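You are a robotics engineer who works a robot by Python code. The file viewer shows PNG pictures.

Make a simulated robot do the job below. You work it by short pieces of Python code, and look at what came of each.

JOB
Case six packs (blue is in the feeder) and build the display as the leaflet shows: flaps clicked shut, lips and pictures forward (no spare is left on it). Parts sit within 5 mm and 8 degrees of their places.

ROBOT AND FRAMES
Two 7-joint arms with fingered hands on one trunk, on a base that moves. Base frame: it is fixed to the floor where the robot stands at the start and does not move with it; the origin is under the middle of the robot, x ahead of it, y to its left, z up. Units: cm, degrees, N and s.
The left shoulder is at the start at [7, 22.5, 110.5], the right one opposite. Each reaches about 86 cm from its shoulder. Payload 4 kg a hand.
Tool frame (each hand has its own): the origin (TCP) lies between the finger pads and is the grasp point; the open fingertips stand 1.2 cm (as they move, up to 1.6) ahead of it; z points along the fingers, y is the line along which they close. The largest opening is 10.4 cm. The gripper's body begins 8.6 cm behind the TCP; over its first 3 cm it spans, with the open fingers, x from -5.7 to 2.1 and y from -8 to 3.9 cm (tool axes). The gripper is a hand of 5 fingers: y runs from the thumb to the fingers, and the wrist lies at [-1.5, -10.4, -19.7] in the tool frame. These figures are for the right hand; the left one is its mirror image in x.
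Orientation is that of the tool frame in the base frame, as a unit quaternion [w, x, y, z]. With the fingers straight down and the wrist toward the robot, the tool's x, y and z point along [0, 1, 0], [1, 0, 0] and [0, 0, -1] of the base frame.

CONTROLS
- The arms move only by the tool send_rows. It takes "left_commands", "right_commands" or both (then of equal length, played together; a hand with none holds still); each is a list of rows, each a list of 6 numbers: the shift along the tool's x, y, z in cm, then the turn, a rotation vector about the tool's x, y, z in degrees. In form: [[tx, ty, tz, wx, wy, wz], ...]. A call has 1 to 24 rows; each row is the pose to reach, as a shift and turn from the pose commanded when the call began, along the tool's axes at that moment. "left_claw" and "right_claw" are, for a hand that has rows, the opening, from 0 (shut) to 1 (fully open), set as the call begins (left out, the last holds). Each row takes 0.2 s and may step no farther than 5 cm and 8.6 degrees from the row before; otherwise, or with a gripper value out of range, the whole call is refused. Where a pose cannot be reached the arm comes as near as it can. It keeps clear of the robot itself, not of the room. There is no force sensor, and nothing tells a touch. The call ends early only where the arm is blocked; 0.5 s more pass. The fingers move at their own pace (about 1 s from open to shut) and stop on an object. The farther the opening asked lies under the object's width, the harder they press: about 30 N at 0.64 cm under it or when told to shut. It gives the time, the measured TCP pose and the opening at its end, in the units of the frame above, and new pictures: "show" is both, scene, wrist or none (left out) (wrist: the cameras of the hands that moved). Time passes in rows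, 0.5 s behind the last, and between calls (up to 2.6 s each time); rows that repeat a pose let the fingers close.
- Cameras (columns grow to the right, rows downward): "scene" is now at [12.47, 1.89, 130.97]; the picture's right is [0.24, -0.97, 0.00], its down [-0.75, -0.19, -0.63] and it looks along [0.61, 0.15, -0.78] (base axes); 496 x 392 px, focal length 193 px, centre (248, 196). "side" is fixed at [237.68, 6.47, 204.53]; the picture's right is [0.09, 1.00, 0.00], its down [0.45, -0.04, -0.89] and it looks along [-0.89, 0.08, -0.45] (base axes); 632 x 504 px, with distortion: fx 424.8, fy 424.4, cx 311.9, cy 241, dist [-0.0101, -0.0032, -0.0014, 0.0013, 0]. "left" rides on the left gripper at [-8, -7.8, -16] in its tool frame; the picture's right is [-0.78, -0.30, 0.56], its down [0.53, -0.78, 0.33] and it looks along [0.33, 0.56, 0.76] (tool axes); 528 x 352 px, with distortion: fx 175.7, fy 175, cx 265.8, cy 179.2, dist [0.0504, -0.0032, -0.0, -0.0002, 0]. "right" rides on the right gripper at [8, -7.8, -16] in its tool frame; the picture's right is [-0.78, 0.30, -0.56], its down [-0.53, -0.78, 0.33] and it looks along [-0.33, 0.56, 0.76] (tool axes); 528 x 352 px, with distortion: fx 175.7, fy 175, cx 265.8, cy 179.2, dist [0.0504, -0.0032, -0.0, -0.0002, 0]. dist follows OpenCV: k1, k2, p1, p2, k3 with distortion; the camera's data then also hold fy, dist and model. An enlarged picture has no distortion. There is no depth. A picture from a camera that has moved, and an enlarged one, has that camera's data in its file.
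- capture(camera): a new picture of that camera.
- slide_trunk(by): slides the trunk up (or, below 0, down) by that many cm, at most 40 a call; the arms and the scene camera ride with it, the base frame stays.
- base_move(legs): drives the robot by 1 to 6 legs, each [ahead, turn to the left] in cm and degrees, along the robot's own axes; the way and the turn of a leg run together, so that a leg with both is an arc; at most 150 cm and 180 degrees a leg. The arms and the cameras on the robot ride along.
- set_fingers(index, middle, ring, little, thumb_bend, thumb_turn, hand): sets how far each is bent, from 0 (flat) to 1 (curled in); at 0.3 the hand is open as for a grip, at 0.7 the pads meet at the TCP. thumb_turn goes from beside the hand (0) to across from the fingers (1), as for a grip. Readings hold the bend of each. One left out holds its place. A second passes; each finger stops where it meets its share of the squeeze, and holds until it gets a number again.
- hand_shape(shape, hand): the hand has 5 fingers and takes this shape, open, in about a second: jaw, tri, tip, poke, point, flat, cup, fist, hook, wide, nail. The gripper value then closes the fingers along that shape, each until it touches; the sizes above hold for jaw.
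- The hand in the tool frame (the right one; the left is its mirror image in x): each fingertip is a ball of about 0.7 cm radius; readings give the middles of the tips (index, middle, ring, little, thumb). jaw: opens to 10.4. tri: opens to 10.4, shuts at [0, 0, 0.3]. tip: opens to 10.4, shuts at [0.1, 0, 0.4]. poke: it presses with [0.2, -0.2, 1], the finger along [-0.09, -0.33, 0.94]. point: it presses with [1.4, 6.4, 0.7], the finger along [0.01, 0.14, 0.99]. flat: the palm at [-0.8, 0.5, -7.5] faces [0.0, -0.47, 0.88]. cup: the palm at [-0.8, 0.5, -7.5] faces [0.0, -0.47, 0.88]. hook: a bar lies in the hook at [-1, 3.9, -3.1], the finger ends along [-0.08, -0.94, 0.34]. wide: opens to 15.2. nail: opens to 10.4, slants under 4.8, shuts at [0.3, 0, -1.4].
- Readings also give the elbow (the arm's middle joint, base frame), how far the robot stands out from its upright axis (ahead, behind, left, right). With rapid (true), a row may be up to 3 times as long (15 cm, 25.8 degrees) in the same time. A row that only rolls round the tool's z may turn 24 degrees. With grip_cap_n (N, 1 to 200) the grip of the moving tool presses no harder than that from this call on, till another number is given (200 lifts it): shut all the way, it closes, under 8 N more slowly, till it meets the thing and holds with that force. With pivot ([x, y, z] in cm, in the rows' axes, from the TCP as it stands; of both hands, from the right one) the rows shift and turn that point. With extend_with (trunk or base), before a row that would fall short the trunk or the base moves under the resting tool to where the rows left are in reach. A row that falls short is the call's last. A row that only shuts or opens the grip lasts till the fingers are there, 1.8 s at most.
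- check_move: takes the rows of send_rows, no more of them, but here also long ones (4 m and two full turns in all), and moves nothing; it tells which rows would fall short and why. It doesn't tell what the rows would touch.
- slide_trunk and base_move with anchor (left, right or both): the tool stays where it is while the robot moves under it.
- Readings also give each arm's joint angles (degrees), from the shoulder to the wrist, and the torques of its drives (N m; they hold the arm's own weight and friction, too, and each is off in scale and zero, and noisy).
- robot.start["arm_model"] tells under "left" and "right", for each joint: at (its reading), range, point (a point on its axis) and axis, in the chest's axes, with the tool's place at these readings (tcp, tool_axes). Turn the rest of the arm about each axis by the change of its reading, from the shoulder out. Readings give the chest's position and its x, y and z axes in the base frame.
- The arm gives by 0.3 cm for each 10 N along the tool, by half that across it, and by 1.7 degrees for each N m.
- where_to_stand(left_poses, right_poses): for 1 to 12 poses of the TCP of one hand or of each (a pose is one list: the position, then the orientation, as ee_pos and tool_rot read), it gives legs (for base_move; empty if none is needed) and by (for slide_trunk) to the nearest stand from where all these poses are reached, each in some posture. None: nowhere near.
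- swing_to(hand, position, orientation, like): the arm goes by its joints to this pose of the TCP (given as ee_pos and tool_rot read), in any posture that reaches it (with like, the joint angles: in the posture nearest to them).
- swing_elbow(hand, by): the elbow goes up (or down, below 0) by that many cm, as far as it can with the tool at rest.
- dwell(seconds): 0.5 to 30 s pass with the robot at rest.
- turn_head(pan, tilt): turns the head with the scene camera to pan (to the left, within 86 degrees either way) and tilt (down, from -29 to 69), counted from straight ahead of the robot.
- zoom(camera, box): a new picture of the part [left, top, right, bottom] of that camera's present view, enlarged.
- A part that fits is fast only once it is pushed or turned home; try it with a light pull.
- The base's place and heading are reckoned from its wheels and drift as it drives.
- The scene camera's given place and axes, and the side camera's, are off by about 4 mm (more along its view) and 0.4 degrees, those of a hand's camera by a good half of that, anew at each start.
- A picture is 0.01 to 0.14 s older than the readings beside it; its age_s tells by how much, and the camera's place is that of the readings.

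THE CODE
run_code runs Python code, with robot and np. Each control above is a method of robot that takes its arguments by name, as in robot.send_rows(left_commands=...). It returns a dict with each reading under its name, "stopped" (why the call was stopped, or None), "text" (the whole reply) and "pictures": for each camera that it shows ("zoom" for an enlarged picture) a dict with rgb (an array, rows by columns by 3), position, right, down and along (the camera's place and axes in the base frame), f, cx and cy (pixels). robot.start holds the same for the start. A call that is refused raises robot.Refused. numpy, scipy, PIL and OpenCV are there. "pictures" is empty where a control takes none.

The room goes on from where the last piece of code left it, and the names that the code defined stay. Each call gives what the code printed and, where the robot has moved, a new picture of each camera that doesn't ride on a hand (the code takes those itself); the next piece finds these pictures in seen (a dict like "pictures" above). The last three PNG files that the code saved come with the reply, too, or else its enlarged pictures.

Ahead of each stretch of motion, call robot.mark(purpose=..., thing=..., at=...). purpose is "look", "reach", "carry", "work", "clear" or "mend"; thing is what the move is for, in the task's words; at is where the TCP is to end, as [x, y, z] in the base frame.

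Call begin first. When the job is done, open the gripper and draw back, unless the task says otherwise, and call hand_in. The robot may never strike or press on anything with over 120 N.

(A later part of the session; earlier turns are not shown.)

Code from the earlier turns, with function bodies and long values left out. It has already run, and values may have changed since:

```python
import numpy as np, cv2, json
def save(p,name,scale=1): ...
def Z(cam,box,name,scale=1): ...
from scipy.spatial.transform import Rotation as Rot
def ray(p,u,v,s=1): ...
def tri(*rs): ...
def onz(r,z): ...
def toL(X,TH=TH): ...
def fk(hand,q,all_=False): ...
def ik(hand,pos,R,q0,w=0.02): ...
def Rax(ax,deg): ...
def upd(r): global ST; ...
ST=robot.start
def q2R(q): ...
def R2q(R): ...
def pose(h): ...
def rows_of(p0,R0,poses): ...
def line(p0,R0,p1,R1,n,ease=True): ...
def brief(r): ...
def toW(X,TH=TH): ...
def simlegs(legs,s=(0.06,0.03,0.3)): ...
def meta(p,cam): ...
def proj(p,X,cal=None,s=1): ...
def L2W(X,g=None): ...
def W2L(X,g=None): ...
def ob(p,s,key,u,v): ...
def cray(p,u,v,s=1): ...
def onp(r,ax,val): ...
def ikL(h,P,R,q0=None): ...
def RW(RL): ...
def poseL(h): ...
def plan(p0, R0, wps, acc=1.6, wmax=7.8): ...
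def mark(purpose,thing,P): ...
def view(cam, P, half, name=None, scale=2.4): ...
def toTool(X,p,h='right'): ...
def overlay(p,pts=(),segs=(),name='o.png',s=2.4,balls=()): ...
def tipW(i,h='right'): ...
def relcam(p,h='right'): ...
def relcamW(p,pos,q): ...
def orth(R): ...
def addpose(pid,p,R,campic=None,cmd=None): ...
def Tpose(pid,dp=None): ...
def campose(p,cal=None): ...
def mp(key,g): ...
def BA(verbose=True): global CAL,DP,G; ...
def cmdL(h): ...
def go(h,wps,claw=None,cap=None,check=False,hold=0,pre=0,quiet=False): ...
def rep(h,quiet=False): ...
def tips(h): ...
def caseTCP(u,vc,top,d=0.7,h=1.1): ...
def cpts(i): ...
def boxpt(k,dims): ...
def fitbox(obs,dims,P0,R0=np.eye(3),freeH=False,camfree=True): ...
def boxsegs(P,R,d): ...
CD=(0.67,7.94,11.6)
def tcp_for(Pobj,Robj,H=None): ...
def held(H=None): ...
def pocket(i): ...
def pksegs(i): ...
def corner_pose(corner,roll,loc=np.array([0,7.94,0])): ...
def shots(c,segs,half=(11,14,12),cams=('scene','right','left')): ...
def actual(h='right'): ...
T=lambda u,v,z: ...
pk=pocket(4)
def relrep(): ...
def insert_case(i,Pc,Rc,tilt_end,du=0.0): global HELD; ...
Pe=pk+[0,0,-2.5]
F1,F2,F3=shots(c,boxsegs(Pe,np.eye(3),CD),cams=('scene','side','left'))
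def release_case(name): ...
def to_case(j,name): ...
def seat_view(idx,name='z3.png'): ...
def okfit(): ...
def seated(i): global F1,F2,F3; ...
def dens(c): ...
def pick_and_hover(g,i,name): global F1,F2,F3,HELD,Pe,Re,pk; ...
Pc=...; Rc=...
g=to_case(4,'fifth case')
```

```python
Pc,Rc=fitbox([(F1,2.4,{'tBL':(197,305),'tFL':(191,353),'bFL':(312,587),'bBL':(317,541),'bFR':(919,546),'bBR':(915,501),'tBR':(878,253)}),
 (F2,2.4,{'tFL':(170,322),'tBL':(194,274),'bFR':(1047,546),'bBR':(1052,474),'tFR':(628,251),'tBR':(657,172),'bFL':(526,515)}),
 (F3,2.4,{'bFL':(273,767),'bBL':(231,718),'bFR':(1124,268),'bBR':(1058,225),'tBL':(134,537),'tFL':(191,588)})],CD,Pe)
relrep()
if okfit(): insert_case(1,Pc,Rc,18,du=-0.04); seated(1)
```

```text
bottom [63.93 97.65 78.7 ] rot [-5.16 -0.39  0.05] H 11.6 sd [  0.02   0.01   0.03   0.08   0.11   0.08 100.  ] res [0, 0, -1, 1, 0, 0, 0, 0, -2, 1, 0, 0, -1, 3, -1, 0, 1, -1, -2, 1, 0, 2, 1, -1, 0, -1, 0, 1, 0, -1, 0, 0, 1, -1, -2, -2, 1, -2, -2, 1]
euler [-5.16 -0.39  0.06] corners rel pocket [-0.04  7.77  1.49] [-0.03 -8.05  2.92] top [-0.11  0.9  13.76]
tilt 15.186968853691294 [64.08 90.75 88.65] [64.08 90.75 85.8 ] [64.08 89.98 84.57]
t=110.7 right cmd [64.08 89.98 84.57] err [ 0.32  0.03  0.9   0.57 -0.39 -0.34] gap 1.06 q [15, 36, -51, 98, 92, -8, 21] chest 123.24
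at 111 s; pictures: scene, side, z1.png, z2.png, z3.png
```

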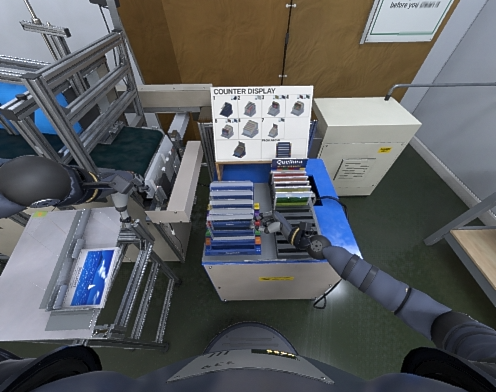

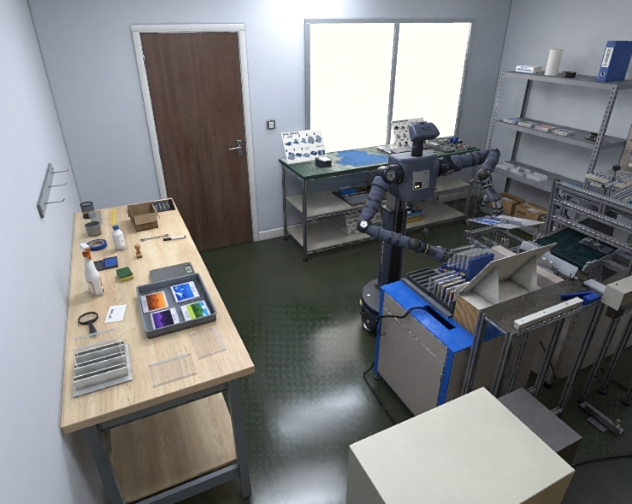

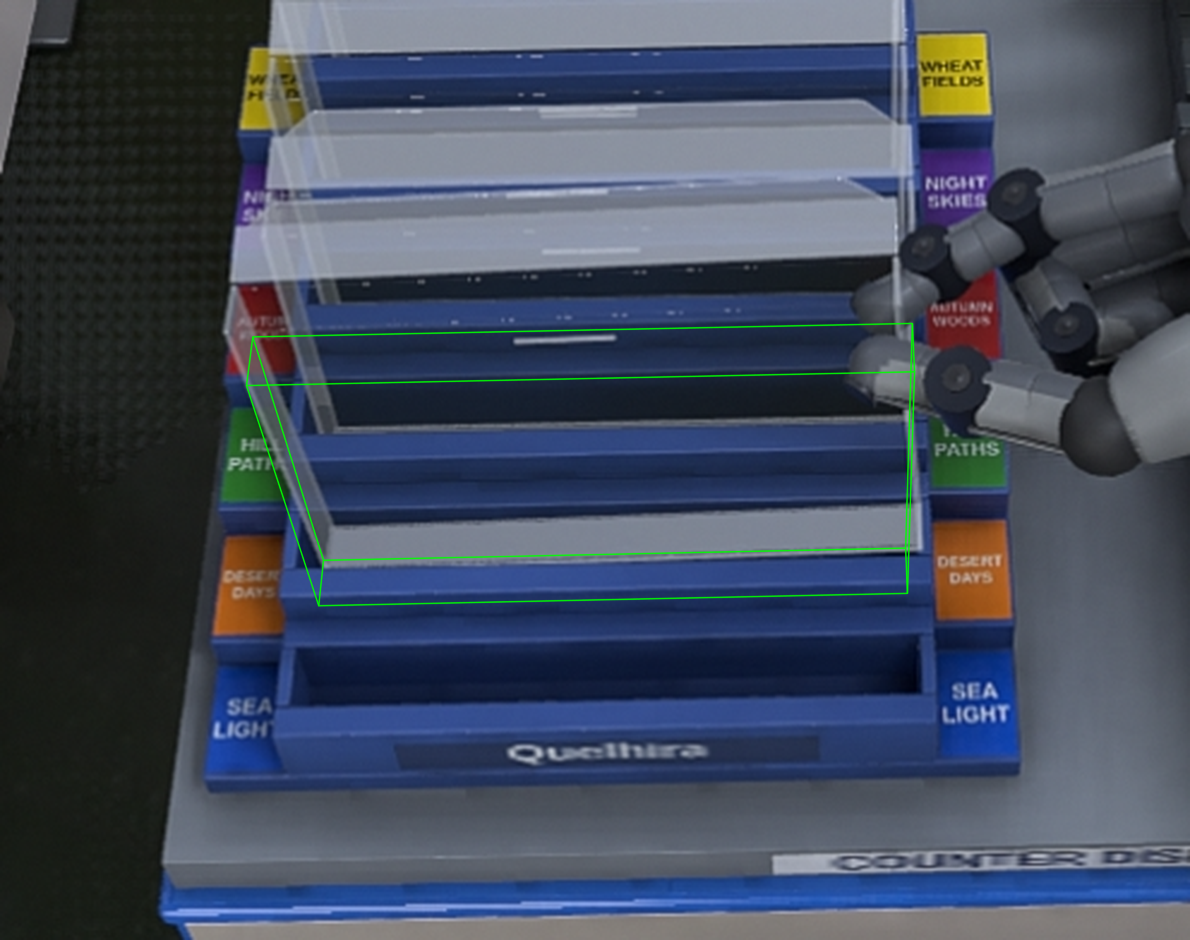

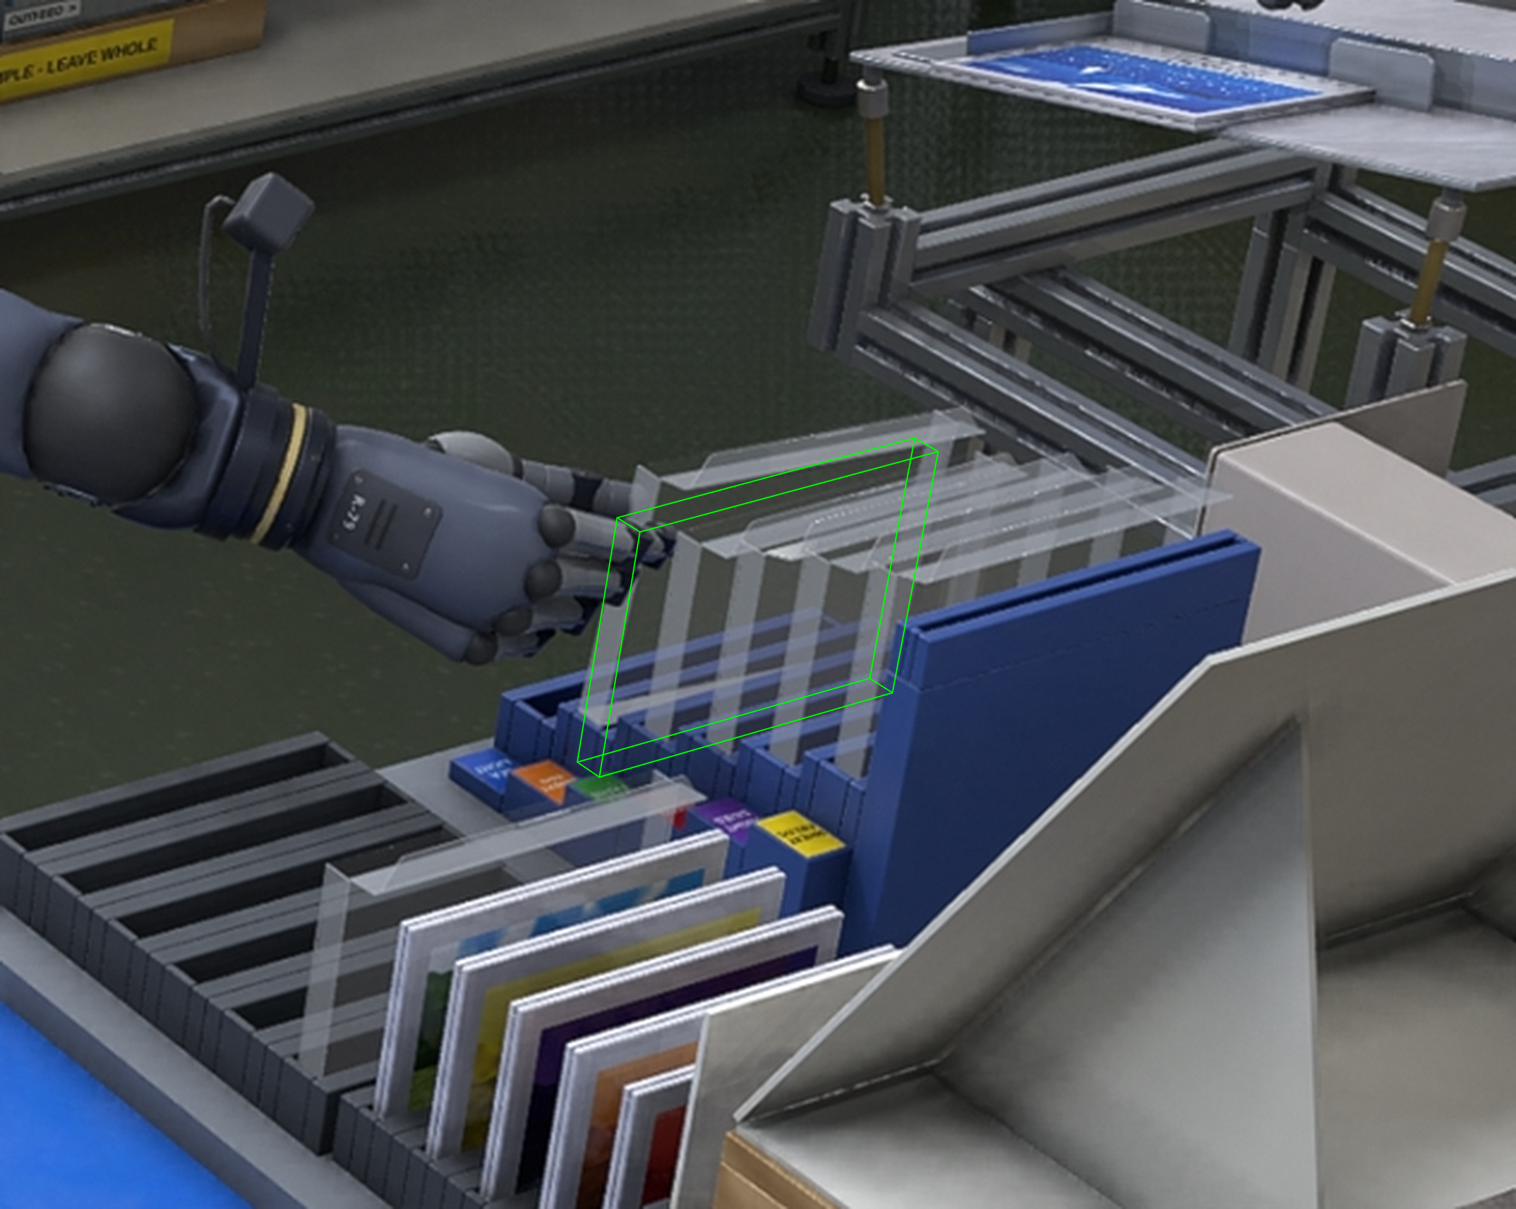

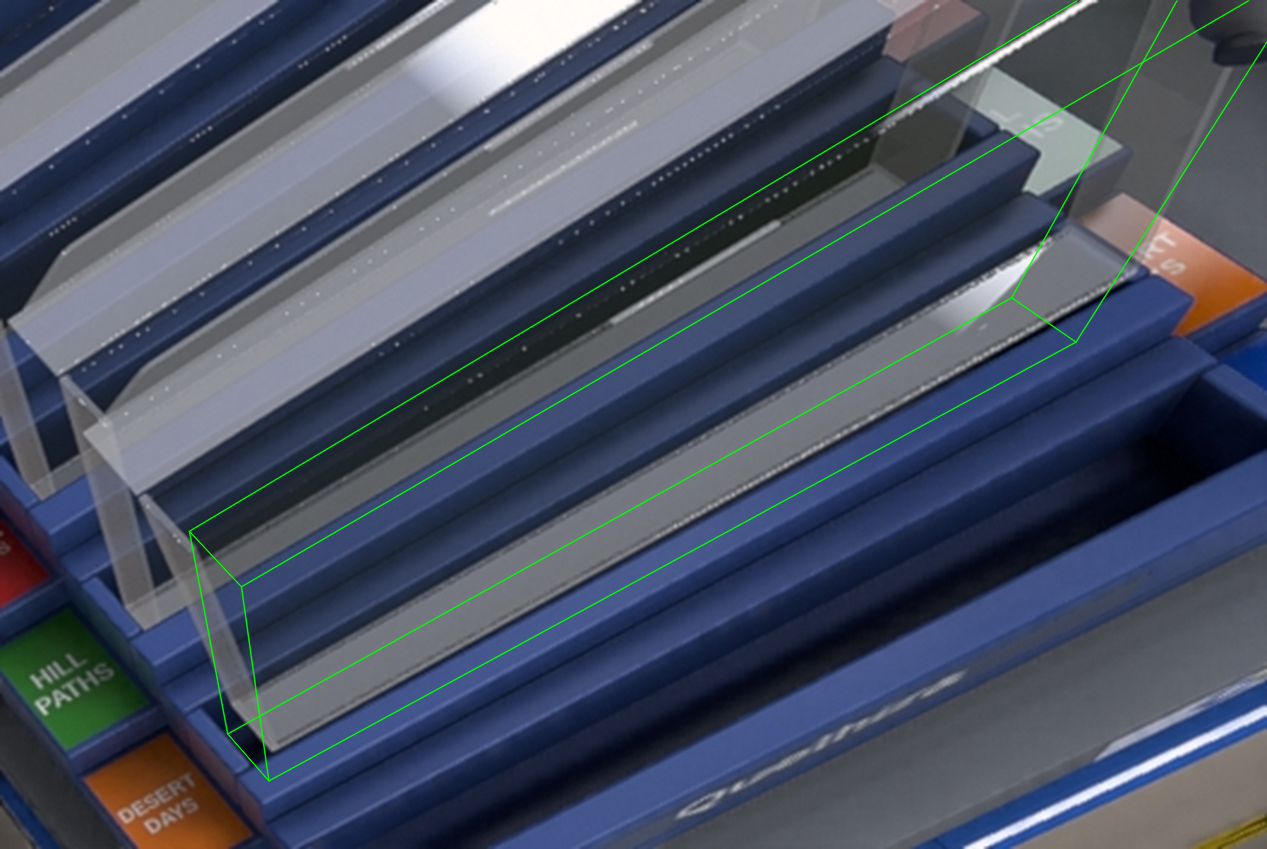

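```python
Pc,Rc=fitbox([(F1,2.4,{'tBL':(229,285),'tFL':(222,332),'bFL':(324,568),'bBL':(329,523),'bFR':(922,551),'bBR':(919,504),'tBR':(900,255)}),
 (F2,2.4,{'tFR':(637,466),'bFR':(580,711),'bBR':(604,724)}),
 (F3,2.4,{'bFL':(272,752),'bBL':(232,703),'bFR':(1142,268),'bBR':(1073,220),'tBL':(138,496)})],CD,pk)
relrep()
pa_,Ra_=poseL('right'); print(ST['right_fingertips'][0],ST['right_fingertips'][4],ST['right_joint torques'])
print('tips in case',((np.array(ST['right_fingertips'])[[0,4]]@Ra_.T+pa_)-Pc)@Rc)
H1=view('right',pa_,5,'z1.png'); H2=view('right',pk+[0,-7,0],5,'z2.png'); H3=view('left',pk+[0,-7,0],4,'z3.png')
```

```text
bottom [64.03 97.46 76.02] rot [-3.74  1.64 -1.04] H 11.6 sd [  0.02   0.01   0.03   0.12   0.17   0.12 100.  ] res [0, 0, -1, 0, 0, 3, 0, 3, -1, 0, 0, 1, -3, 1, 1, -2, -1, -1, -2, 1, 1, -5, 1, -5, -1, -1, -1, 1, 1, -5]
euler [-3.76  1.61 -1.09] corners rel pocket [ 0.21  7.59 -1.  ] [-0.06 -8.26  0.04] top [ 0.41  0.42 11.09]
[0.2, 0.94, 0.21] [0.75, -1.26, 0.24] [2.1, 9.66, -0.24, -0.68, -1.1, -0.93, -0.54]
tips in case [[ 1.18 -7.81  9.12]
 [-1.03 -7.62  9.6 ]]
at 111 s; pictures: z1.png, z2.png, z3.png
```

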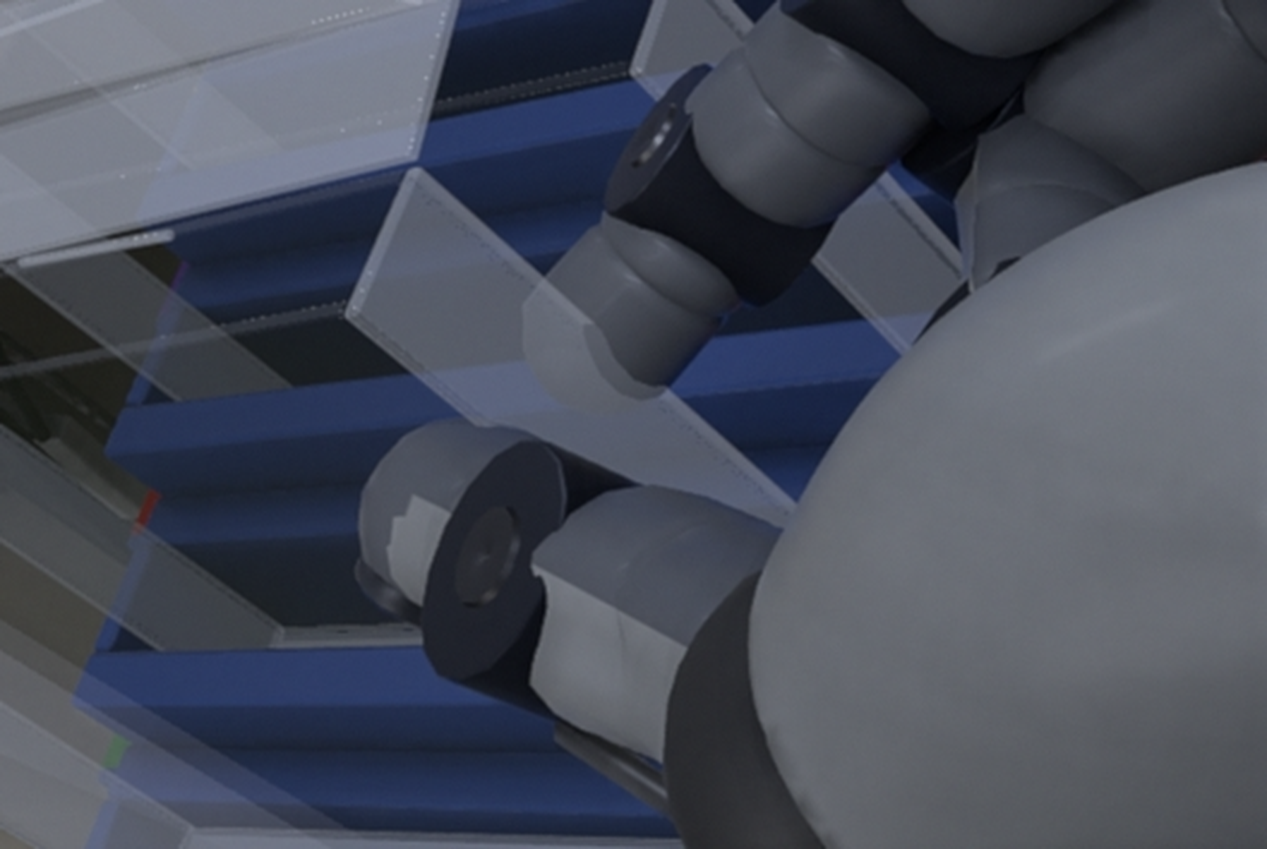

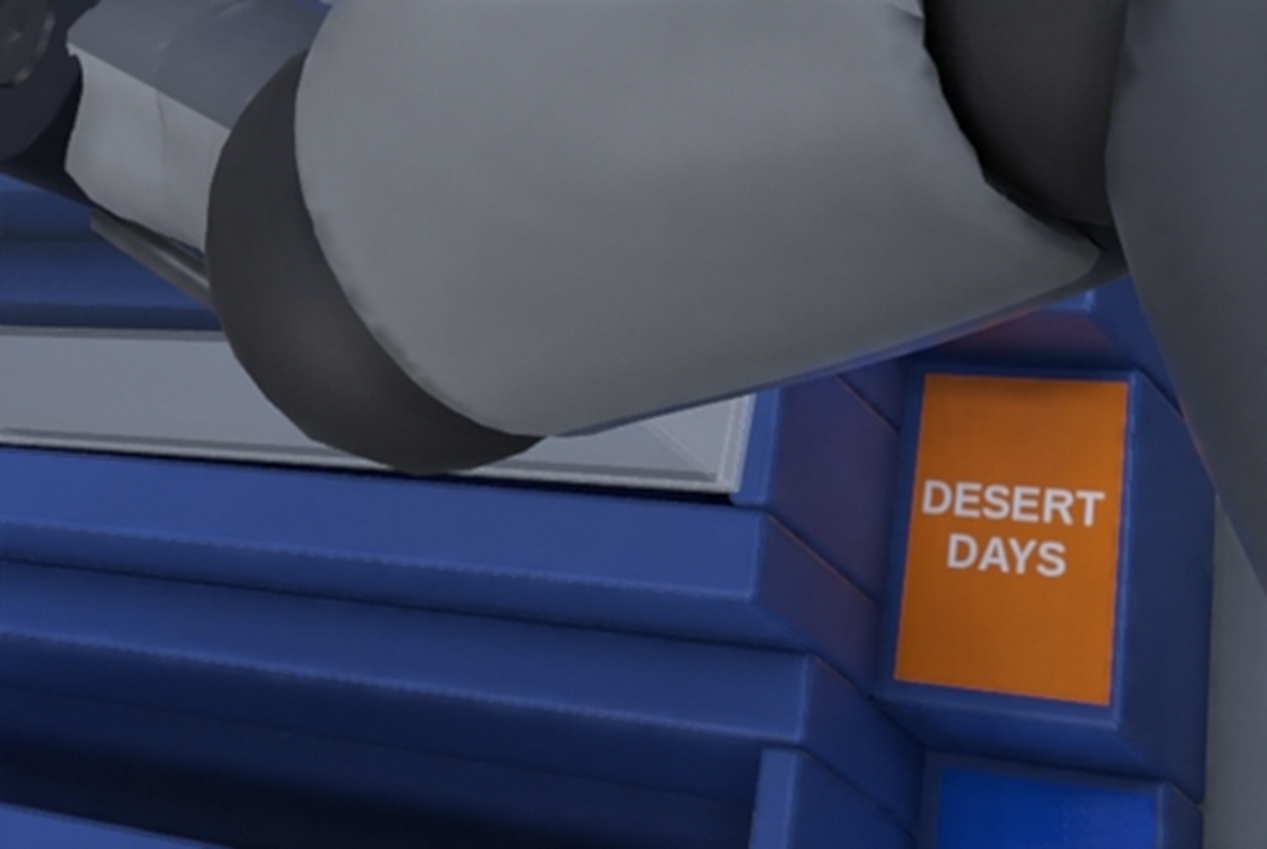

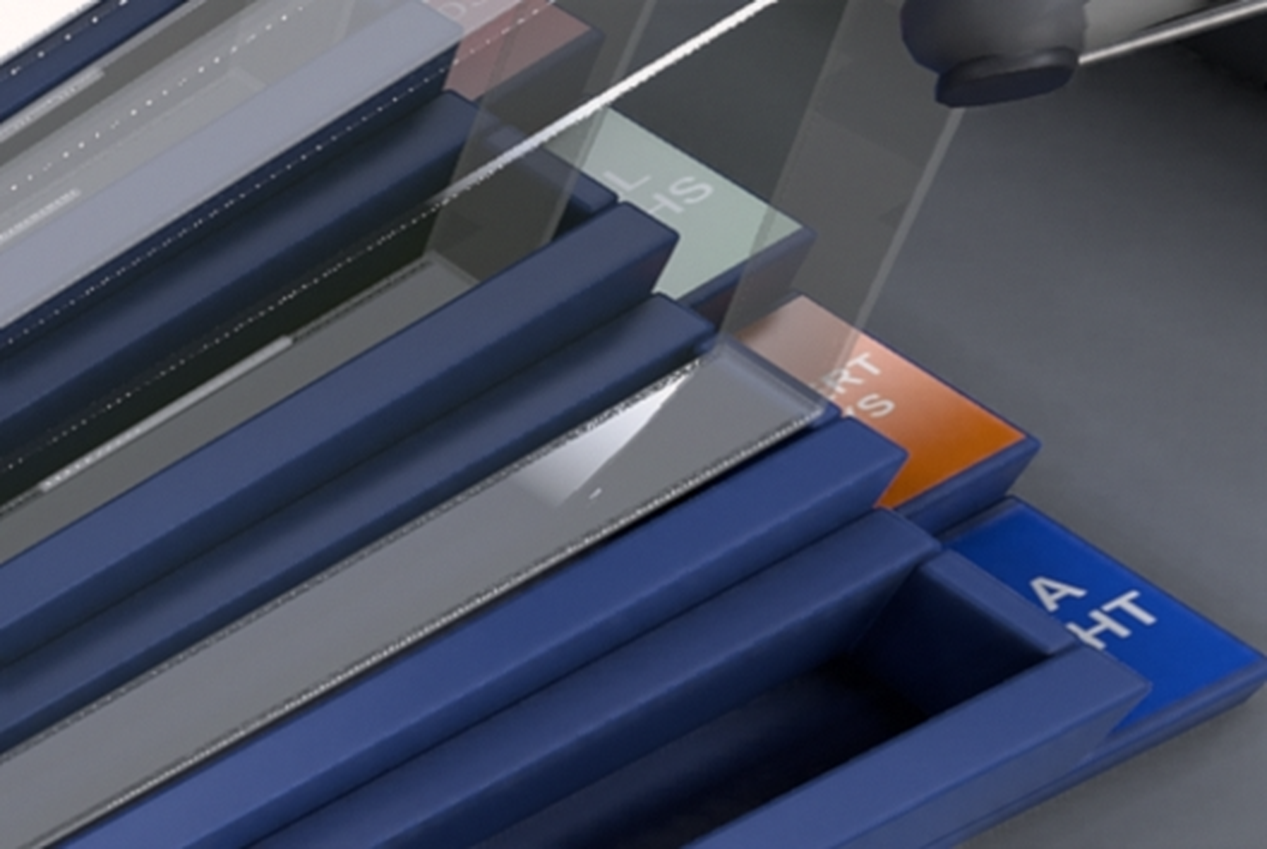

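```python
p0,R0=cmdL('right')
mark('mend','fifth case',p0+[0,0,-1])
go('right',[(p0+[0,0.25,0.85],R0,0.35,0.2),(p0+[0,1.3,0.98],R0,0.3)])
print(ST['right_fingertips'][0],ST['right_fingertips'][4],ST['right_joint torques'])
F1=view('scene',pk+[0,0,4],11,'z1.png'); H2=view('right',pk+[0,-6,4],9,'z2.png'); F3=view('left',pk+[0,0,3],12,'z3.png')
```

```text
t=112.5 right cmd [64.08 91.28 85.55] err [ 0.13 -0.11 -0.18 -0.03  0.14  0.06] gap 1.0 q [13, 34, -48, 98, 78, -11, 33] chest 123.19
[0.14, 0.95, 0.3] [0.65, -1.15, 0.26] [8.22, 3.29, 3.18, 6.28, 0.15, 0.66, -0.04]
at 112 s; pictures: scene, side, z1.png, z2.png, z3.png
```

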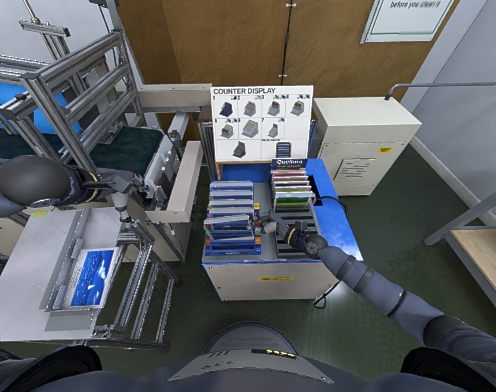

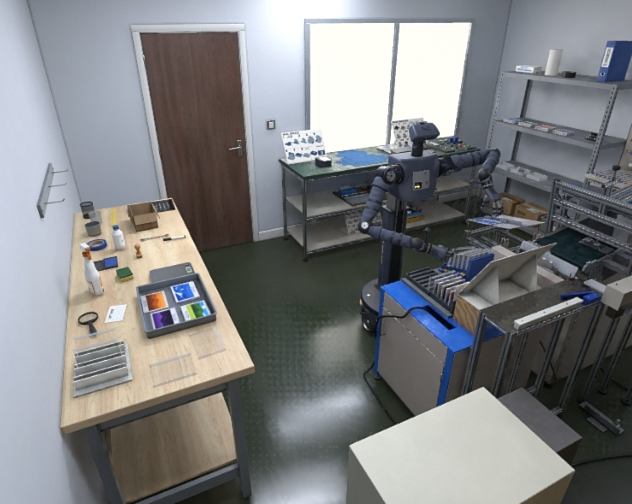

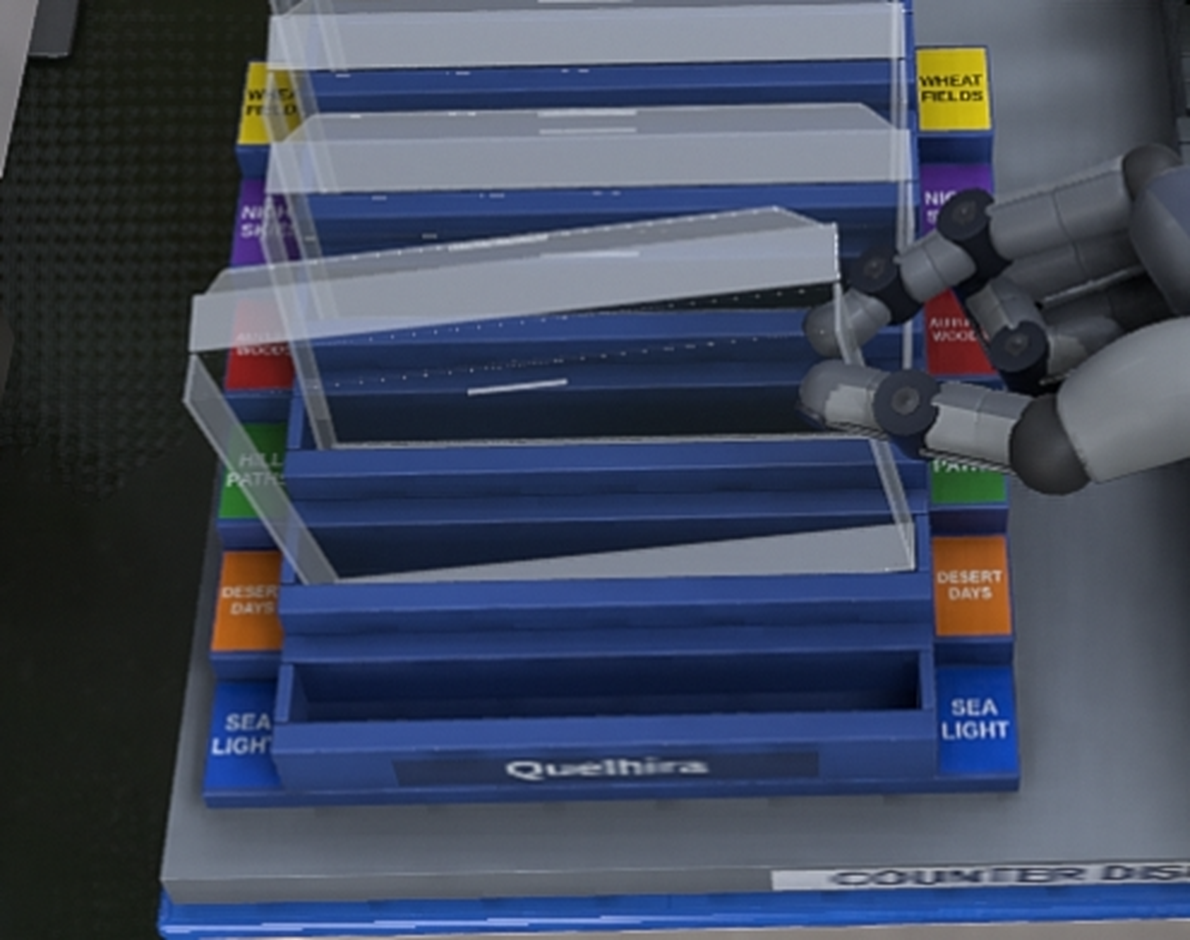

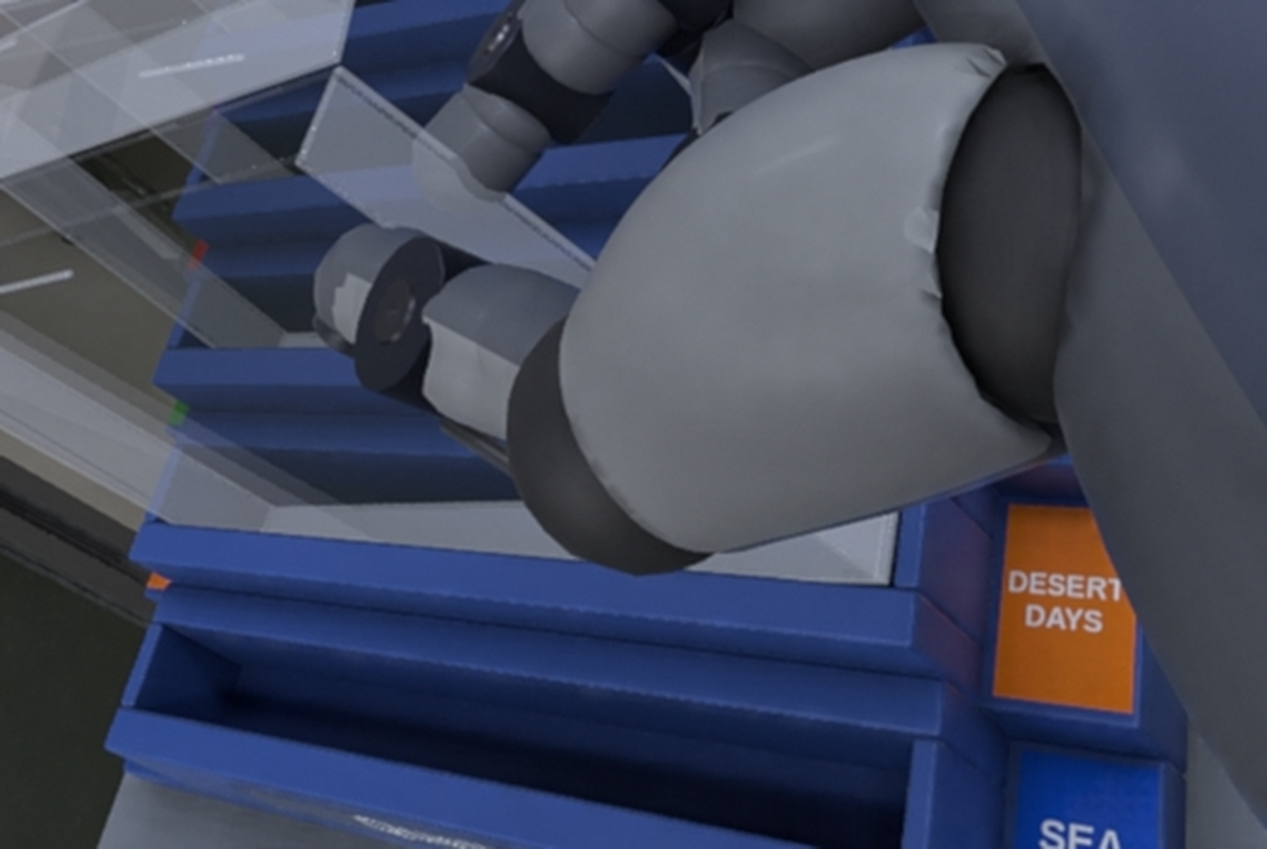

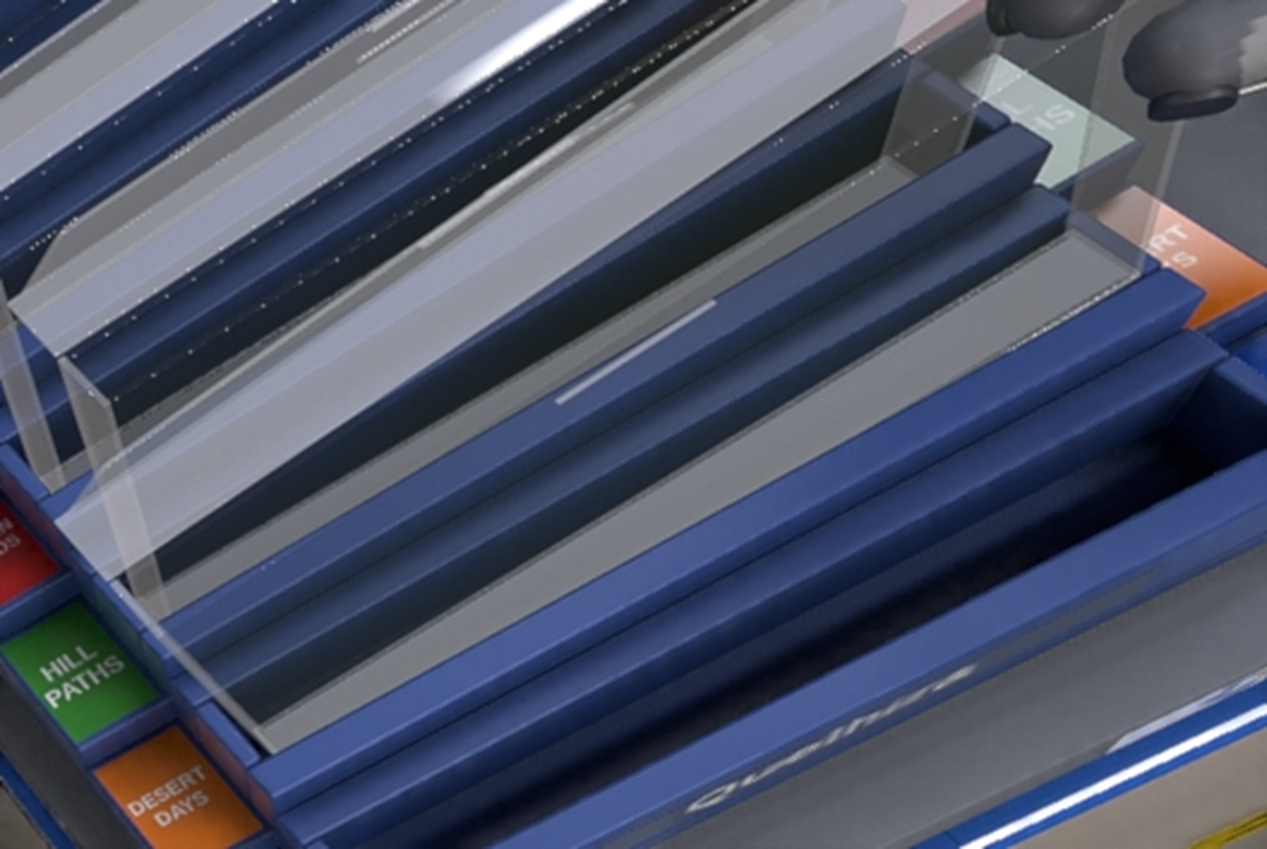

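```python
Pc,Rc=fitbox([(F1,2.4,{'tBL':(190,354),'tFL':(183,400),'bFR':(915,570),'bBR':(912,523),'tBR':(839,281)}),
 (H2,2.4,{'tFR':(296,166),'tBR':(338,66),'bFR':(891,585)}),
 (F3,2.4,{'bFR':(1141,273),'bBR':(1072,226),'tBL':(108,580)})],CD,pk)
relrep()
p0,R0=cmdL('right'); pin_t=np.array([0.3,-0.1,0.28]); pin_c=(p0+R0@pin_t-Pc)@Rc; print(pin_c)
roll=Rot.from_matrix(Rc).as_euler('xyz',degrees=True)[0]; c0=Pc+Rc@[0,7.94,0]-pk
wps=[]
for f in (0.33,0.66,1.0):
    Po,Ro=corner_pose(pk+[0,c0[1]+(7.95-c0[1])*f,c0[2]+(-2.5-c0[2])*f],roll*(1-f))
    wps.append((Po+Ro@pin_c-R0@pin_t,R0,0.5))
print(p0,[w[0] for w in wps])
if abs(roll+9)<2.5:
    go('right',wps); seated(1)
```

```text
bottom [63.8  97.53 75.18] rot [-9.57  1.44 -0.29] H 11.6 sd [  0.04   0.02   0.05   0.16   0.28   0.2  100.  ] res [0, 1, -1, 2, -1, 1, 0, 2, -1, 2, 1, -1, 0, 0, -2, 2, 0, -4, -1, -3, 0, -5]
euler [-9.57  1.41 -0.41] corners rel pocket [-0.13  7.57 -2.64] [-0.18 -8.09  0.  ] top [ 0.14  1.67 10.12]
[-0.03 -7.56  9.45]
[64.08 91.28 85.55] [array([64.02, 90.77, 84.83]), array([64.02, 90.31, 84.07]), array([64.02, 89.88, 83.25])]
t=114.0 right cmd [64.02 89.88 83.25] err [ 0.11 -0.12  0.    0.11  0.05  0.03] gap 1.04 q [10, 32, -43, 94, 98, -14, 8] chest 123.19
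at 114 s; pictures: scene, side, z1.png, z2.png, z3.png
```

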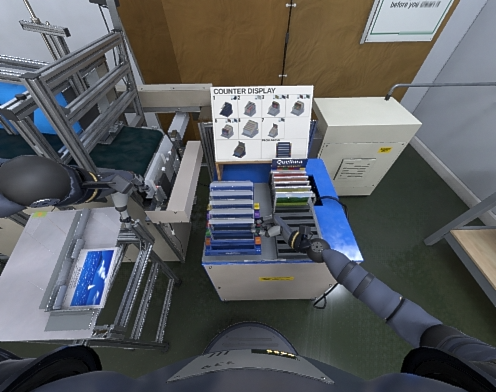

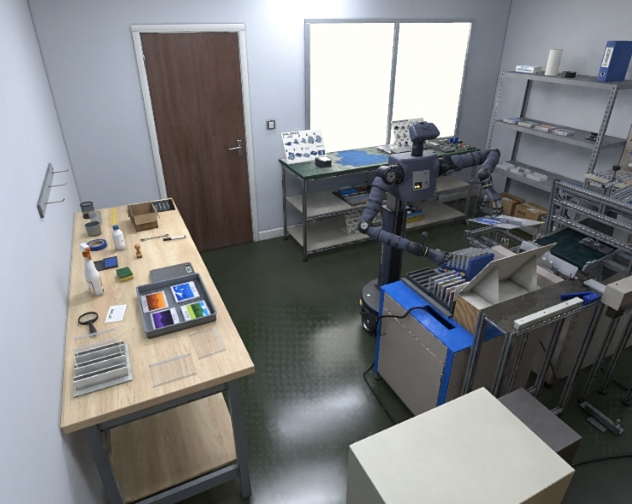

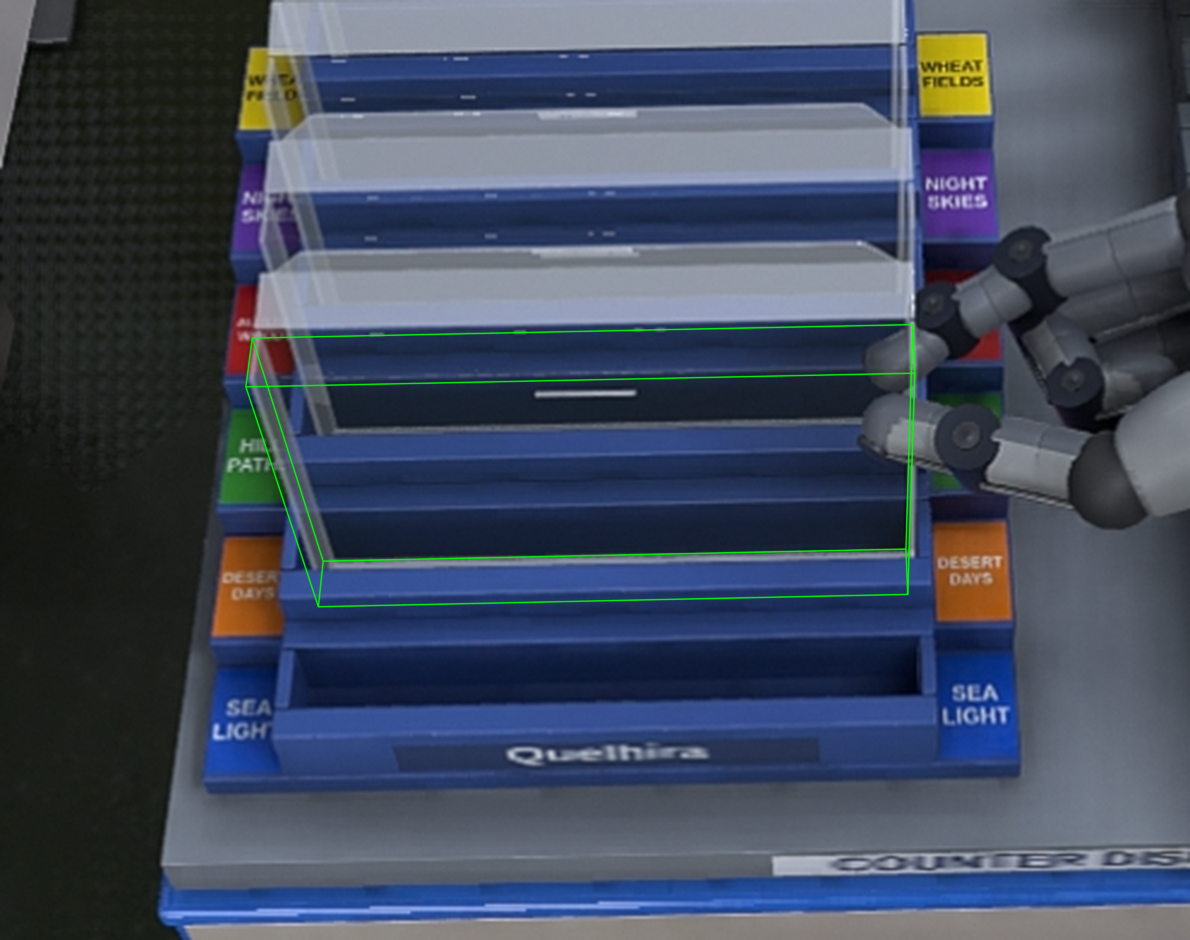

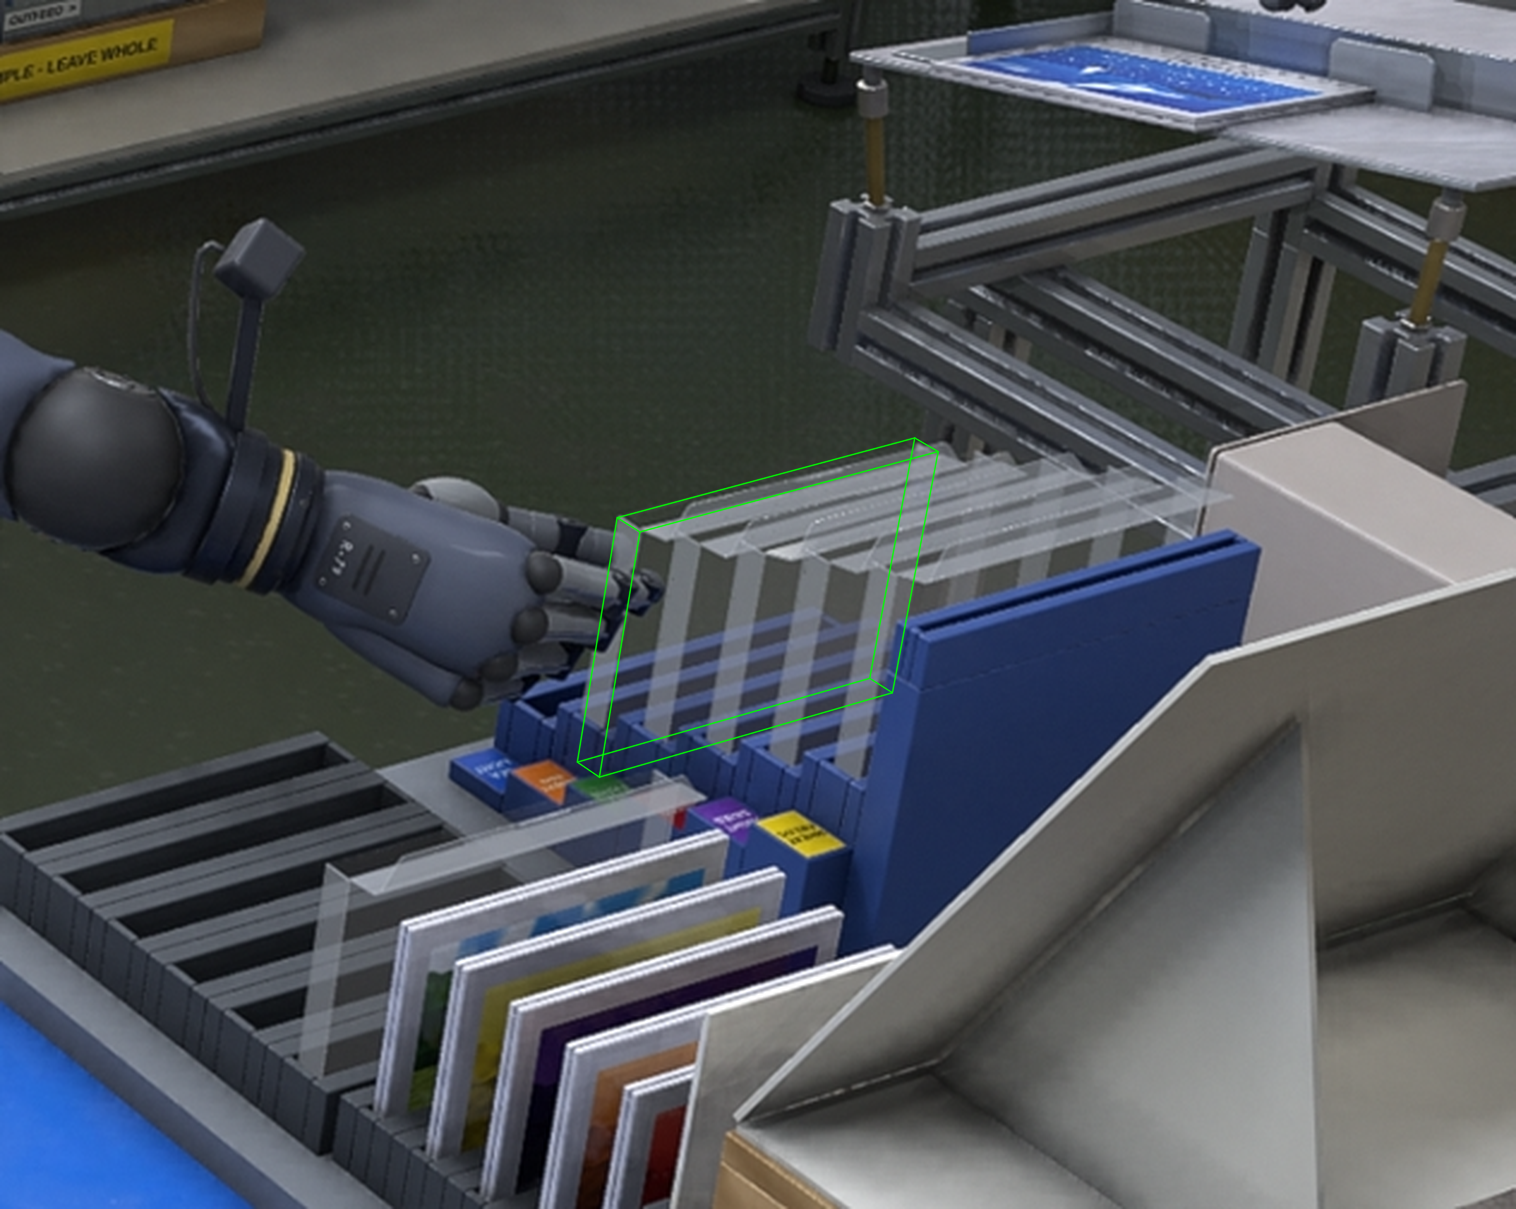

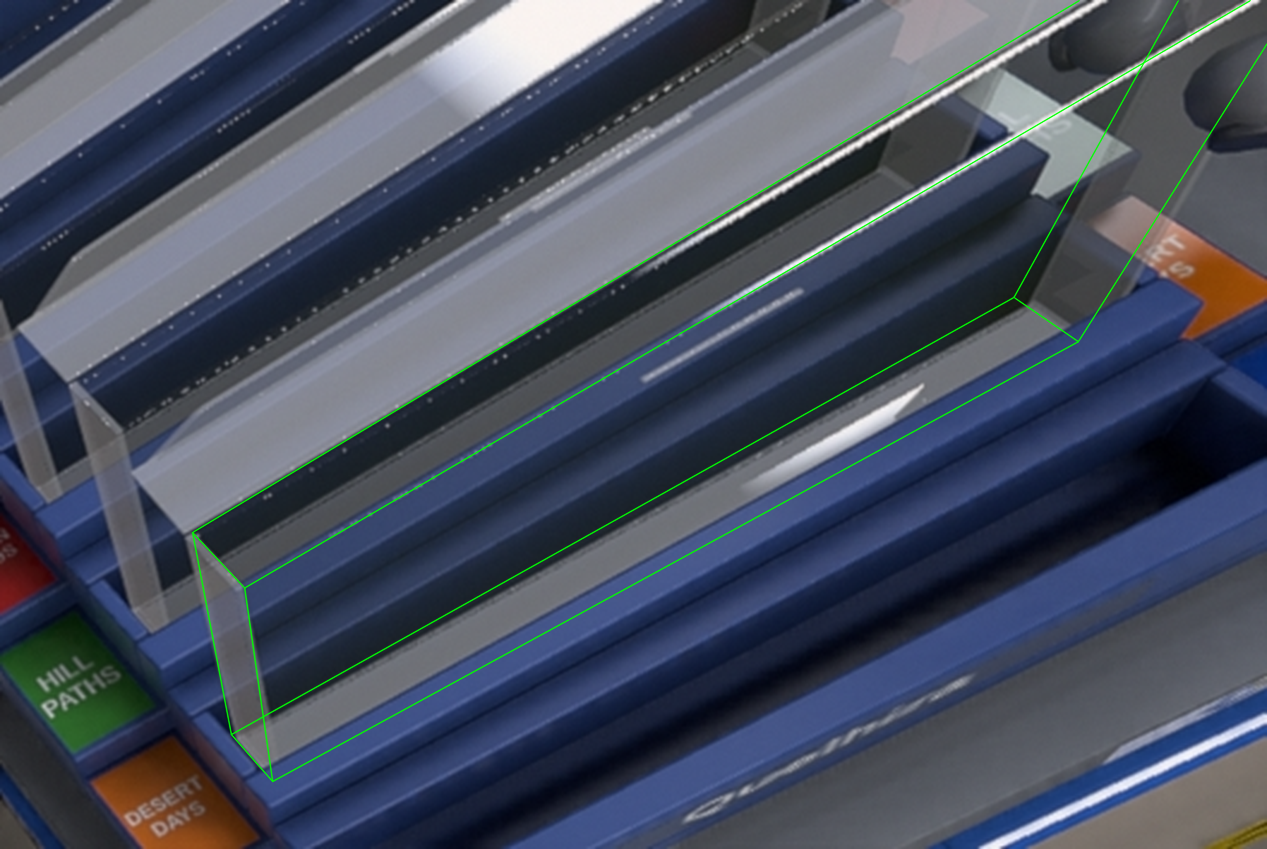

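```python
release_case('fifth case')
g=to_case(5,'sixth case'); seat_view([1,2,3,4,5]);
```

```text
t=116.1 right cmd [63.73 88.07 83.84] err [ 0.03 -0.07 -0.25  0.02  0.18  0.01] gap 1.7 q [8, 34, -40, 96, 101, -16, 7] chest 123.19
15 rows; every row is in reach
t=119.5 right cmd [77.07 63.52 83.02] err [ 0.03  0.08 -0.13 -0.14  0.22  0.15] gap 1.87 q [32, 32, -22, 41, 123, -61, -26] chest 123.18
[0.01, 1.57, 0.36] [-0.01, -1.6, 0.37]
at 120 s; pictures: scene, side, z1.png, z2.png, z3.png
```

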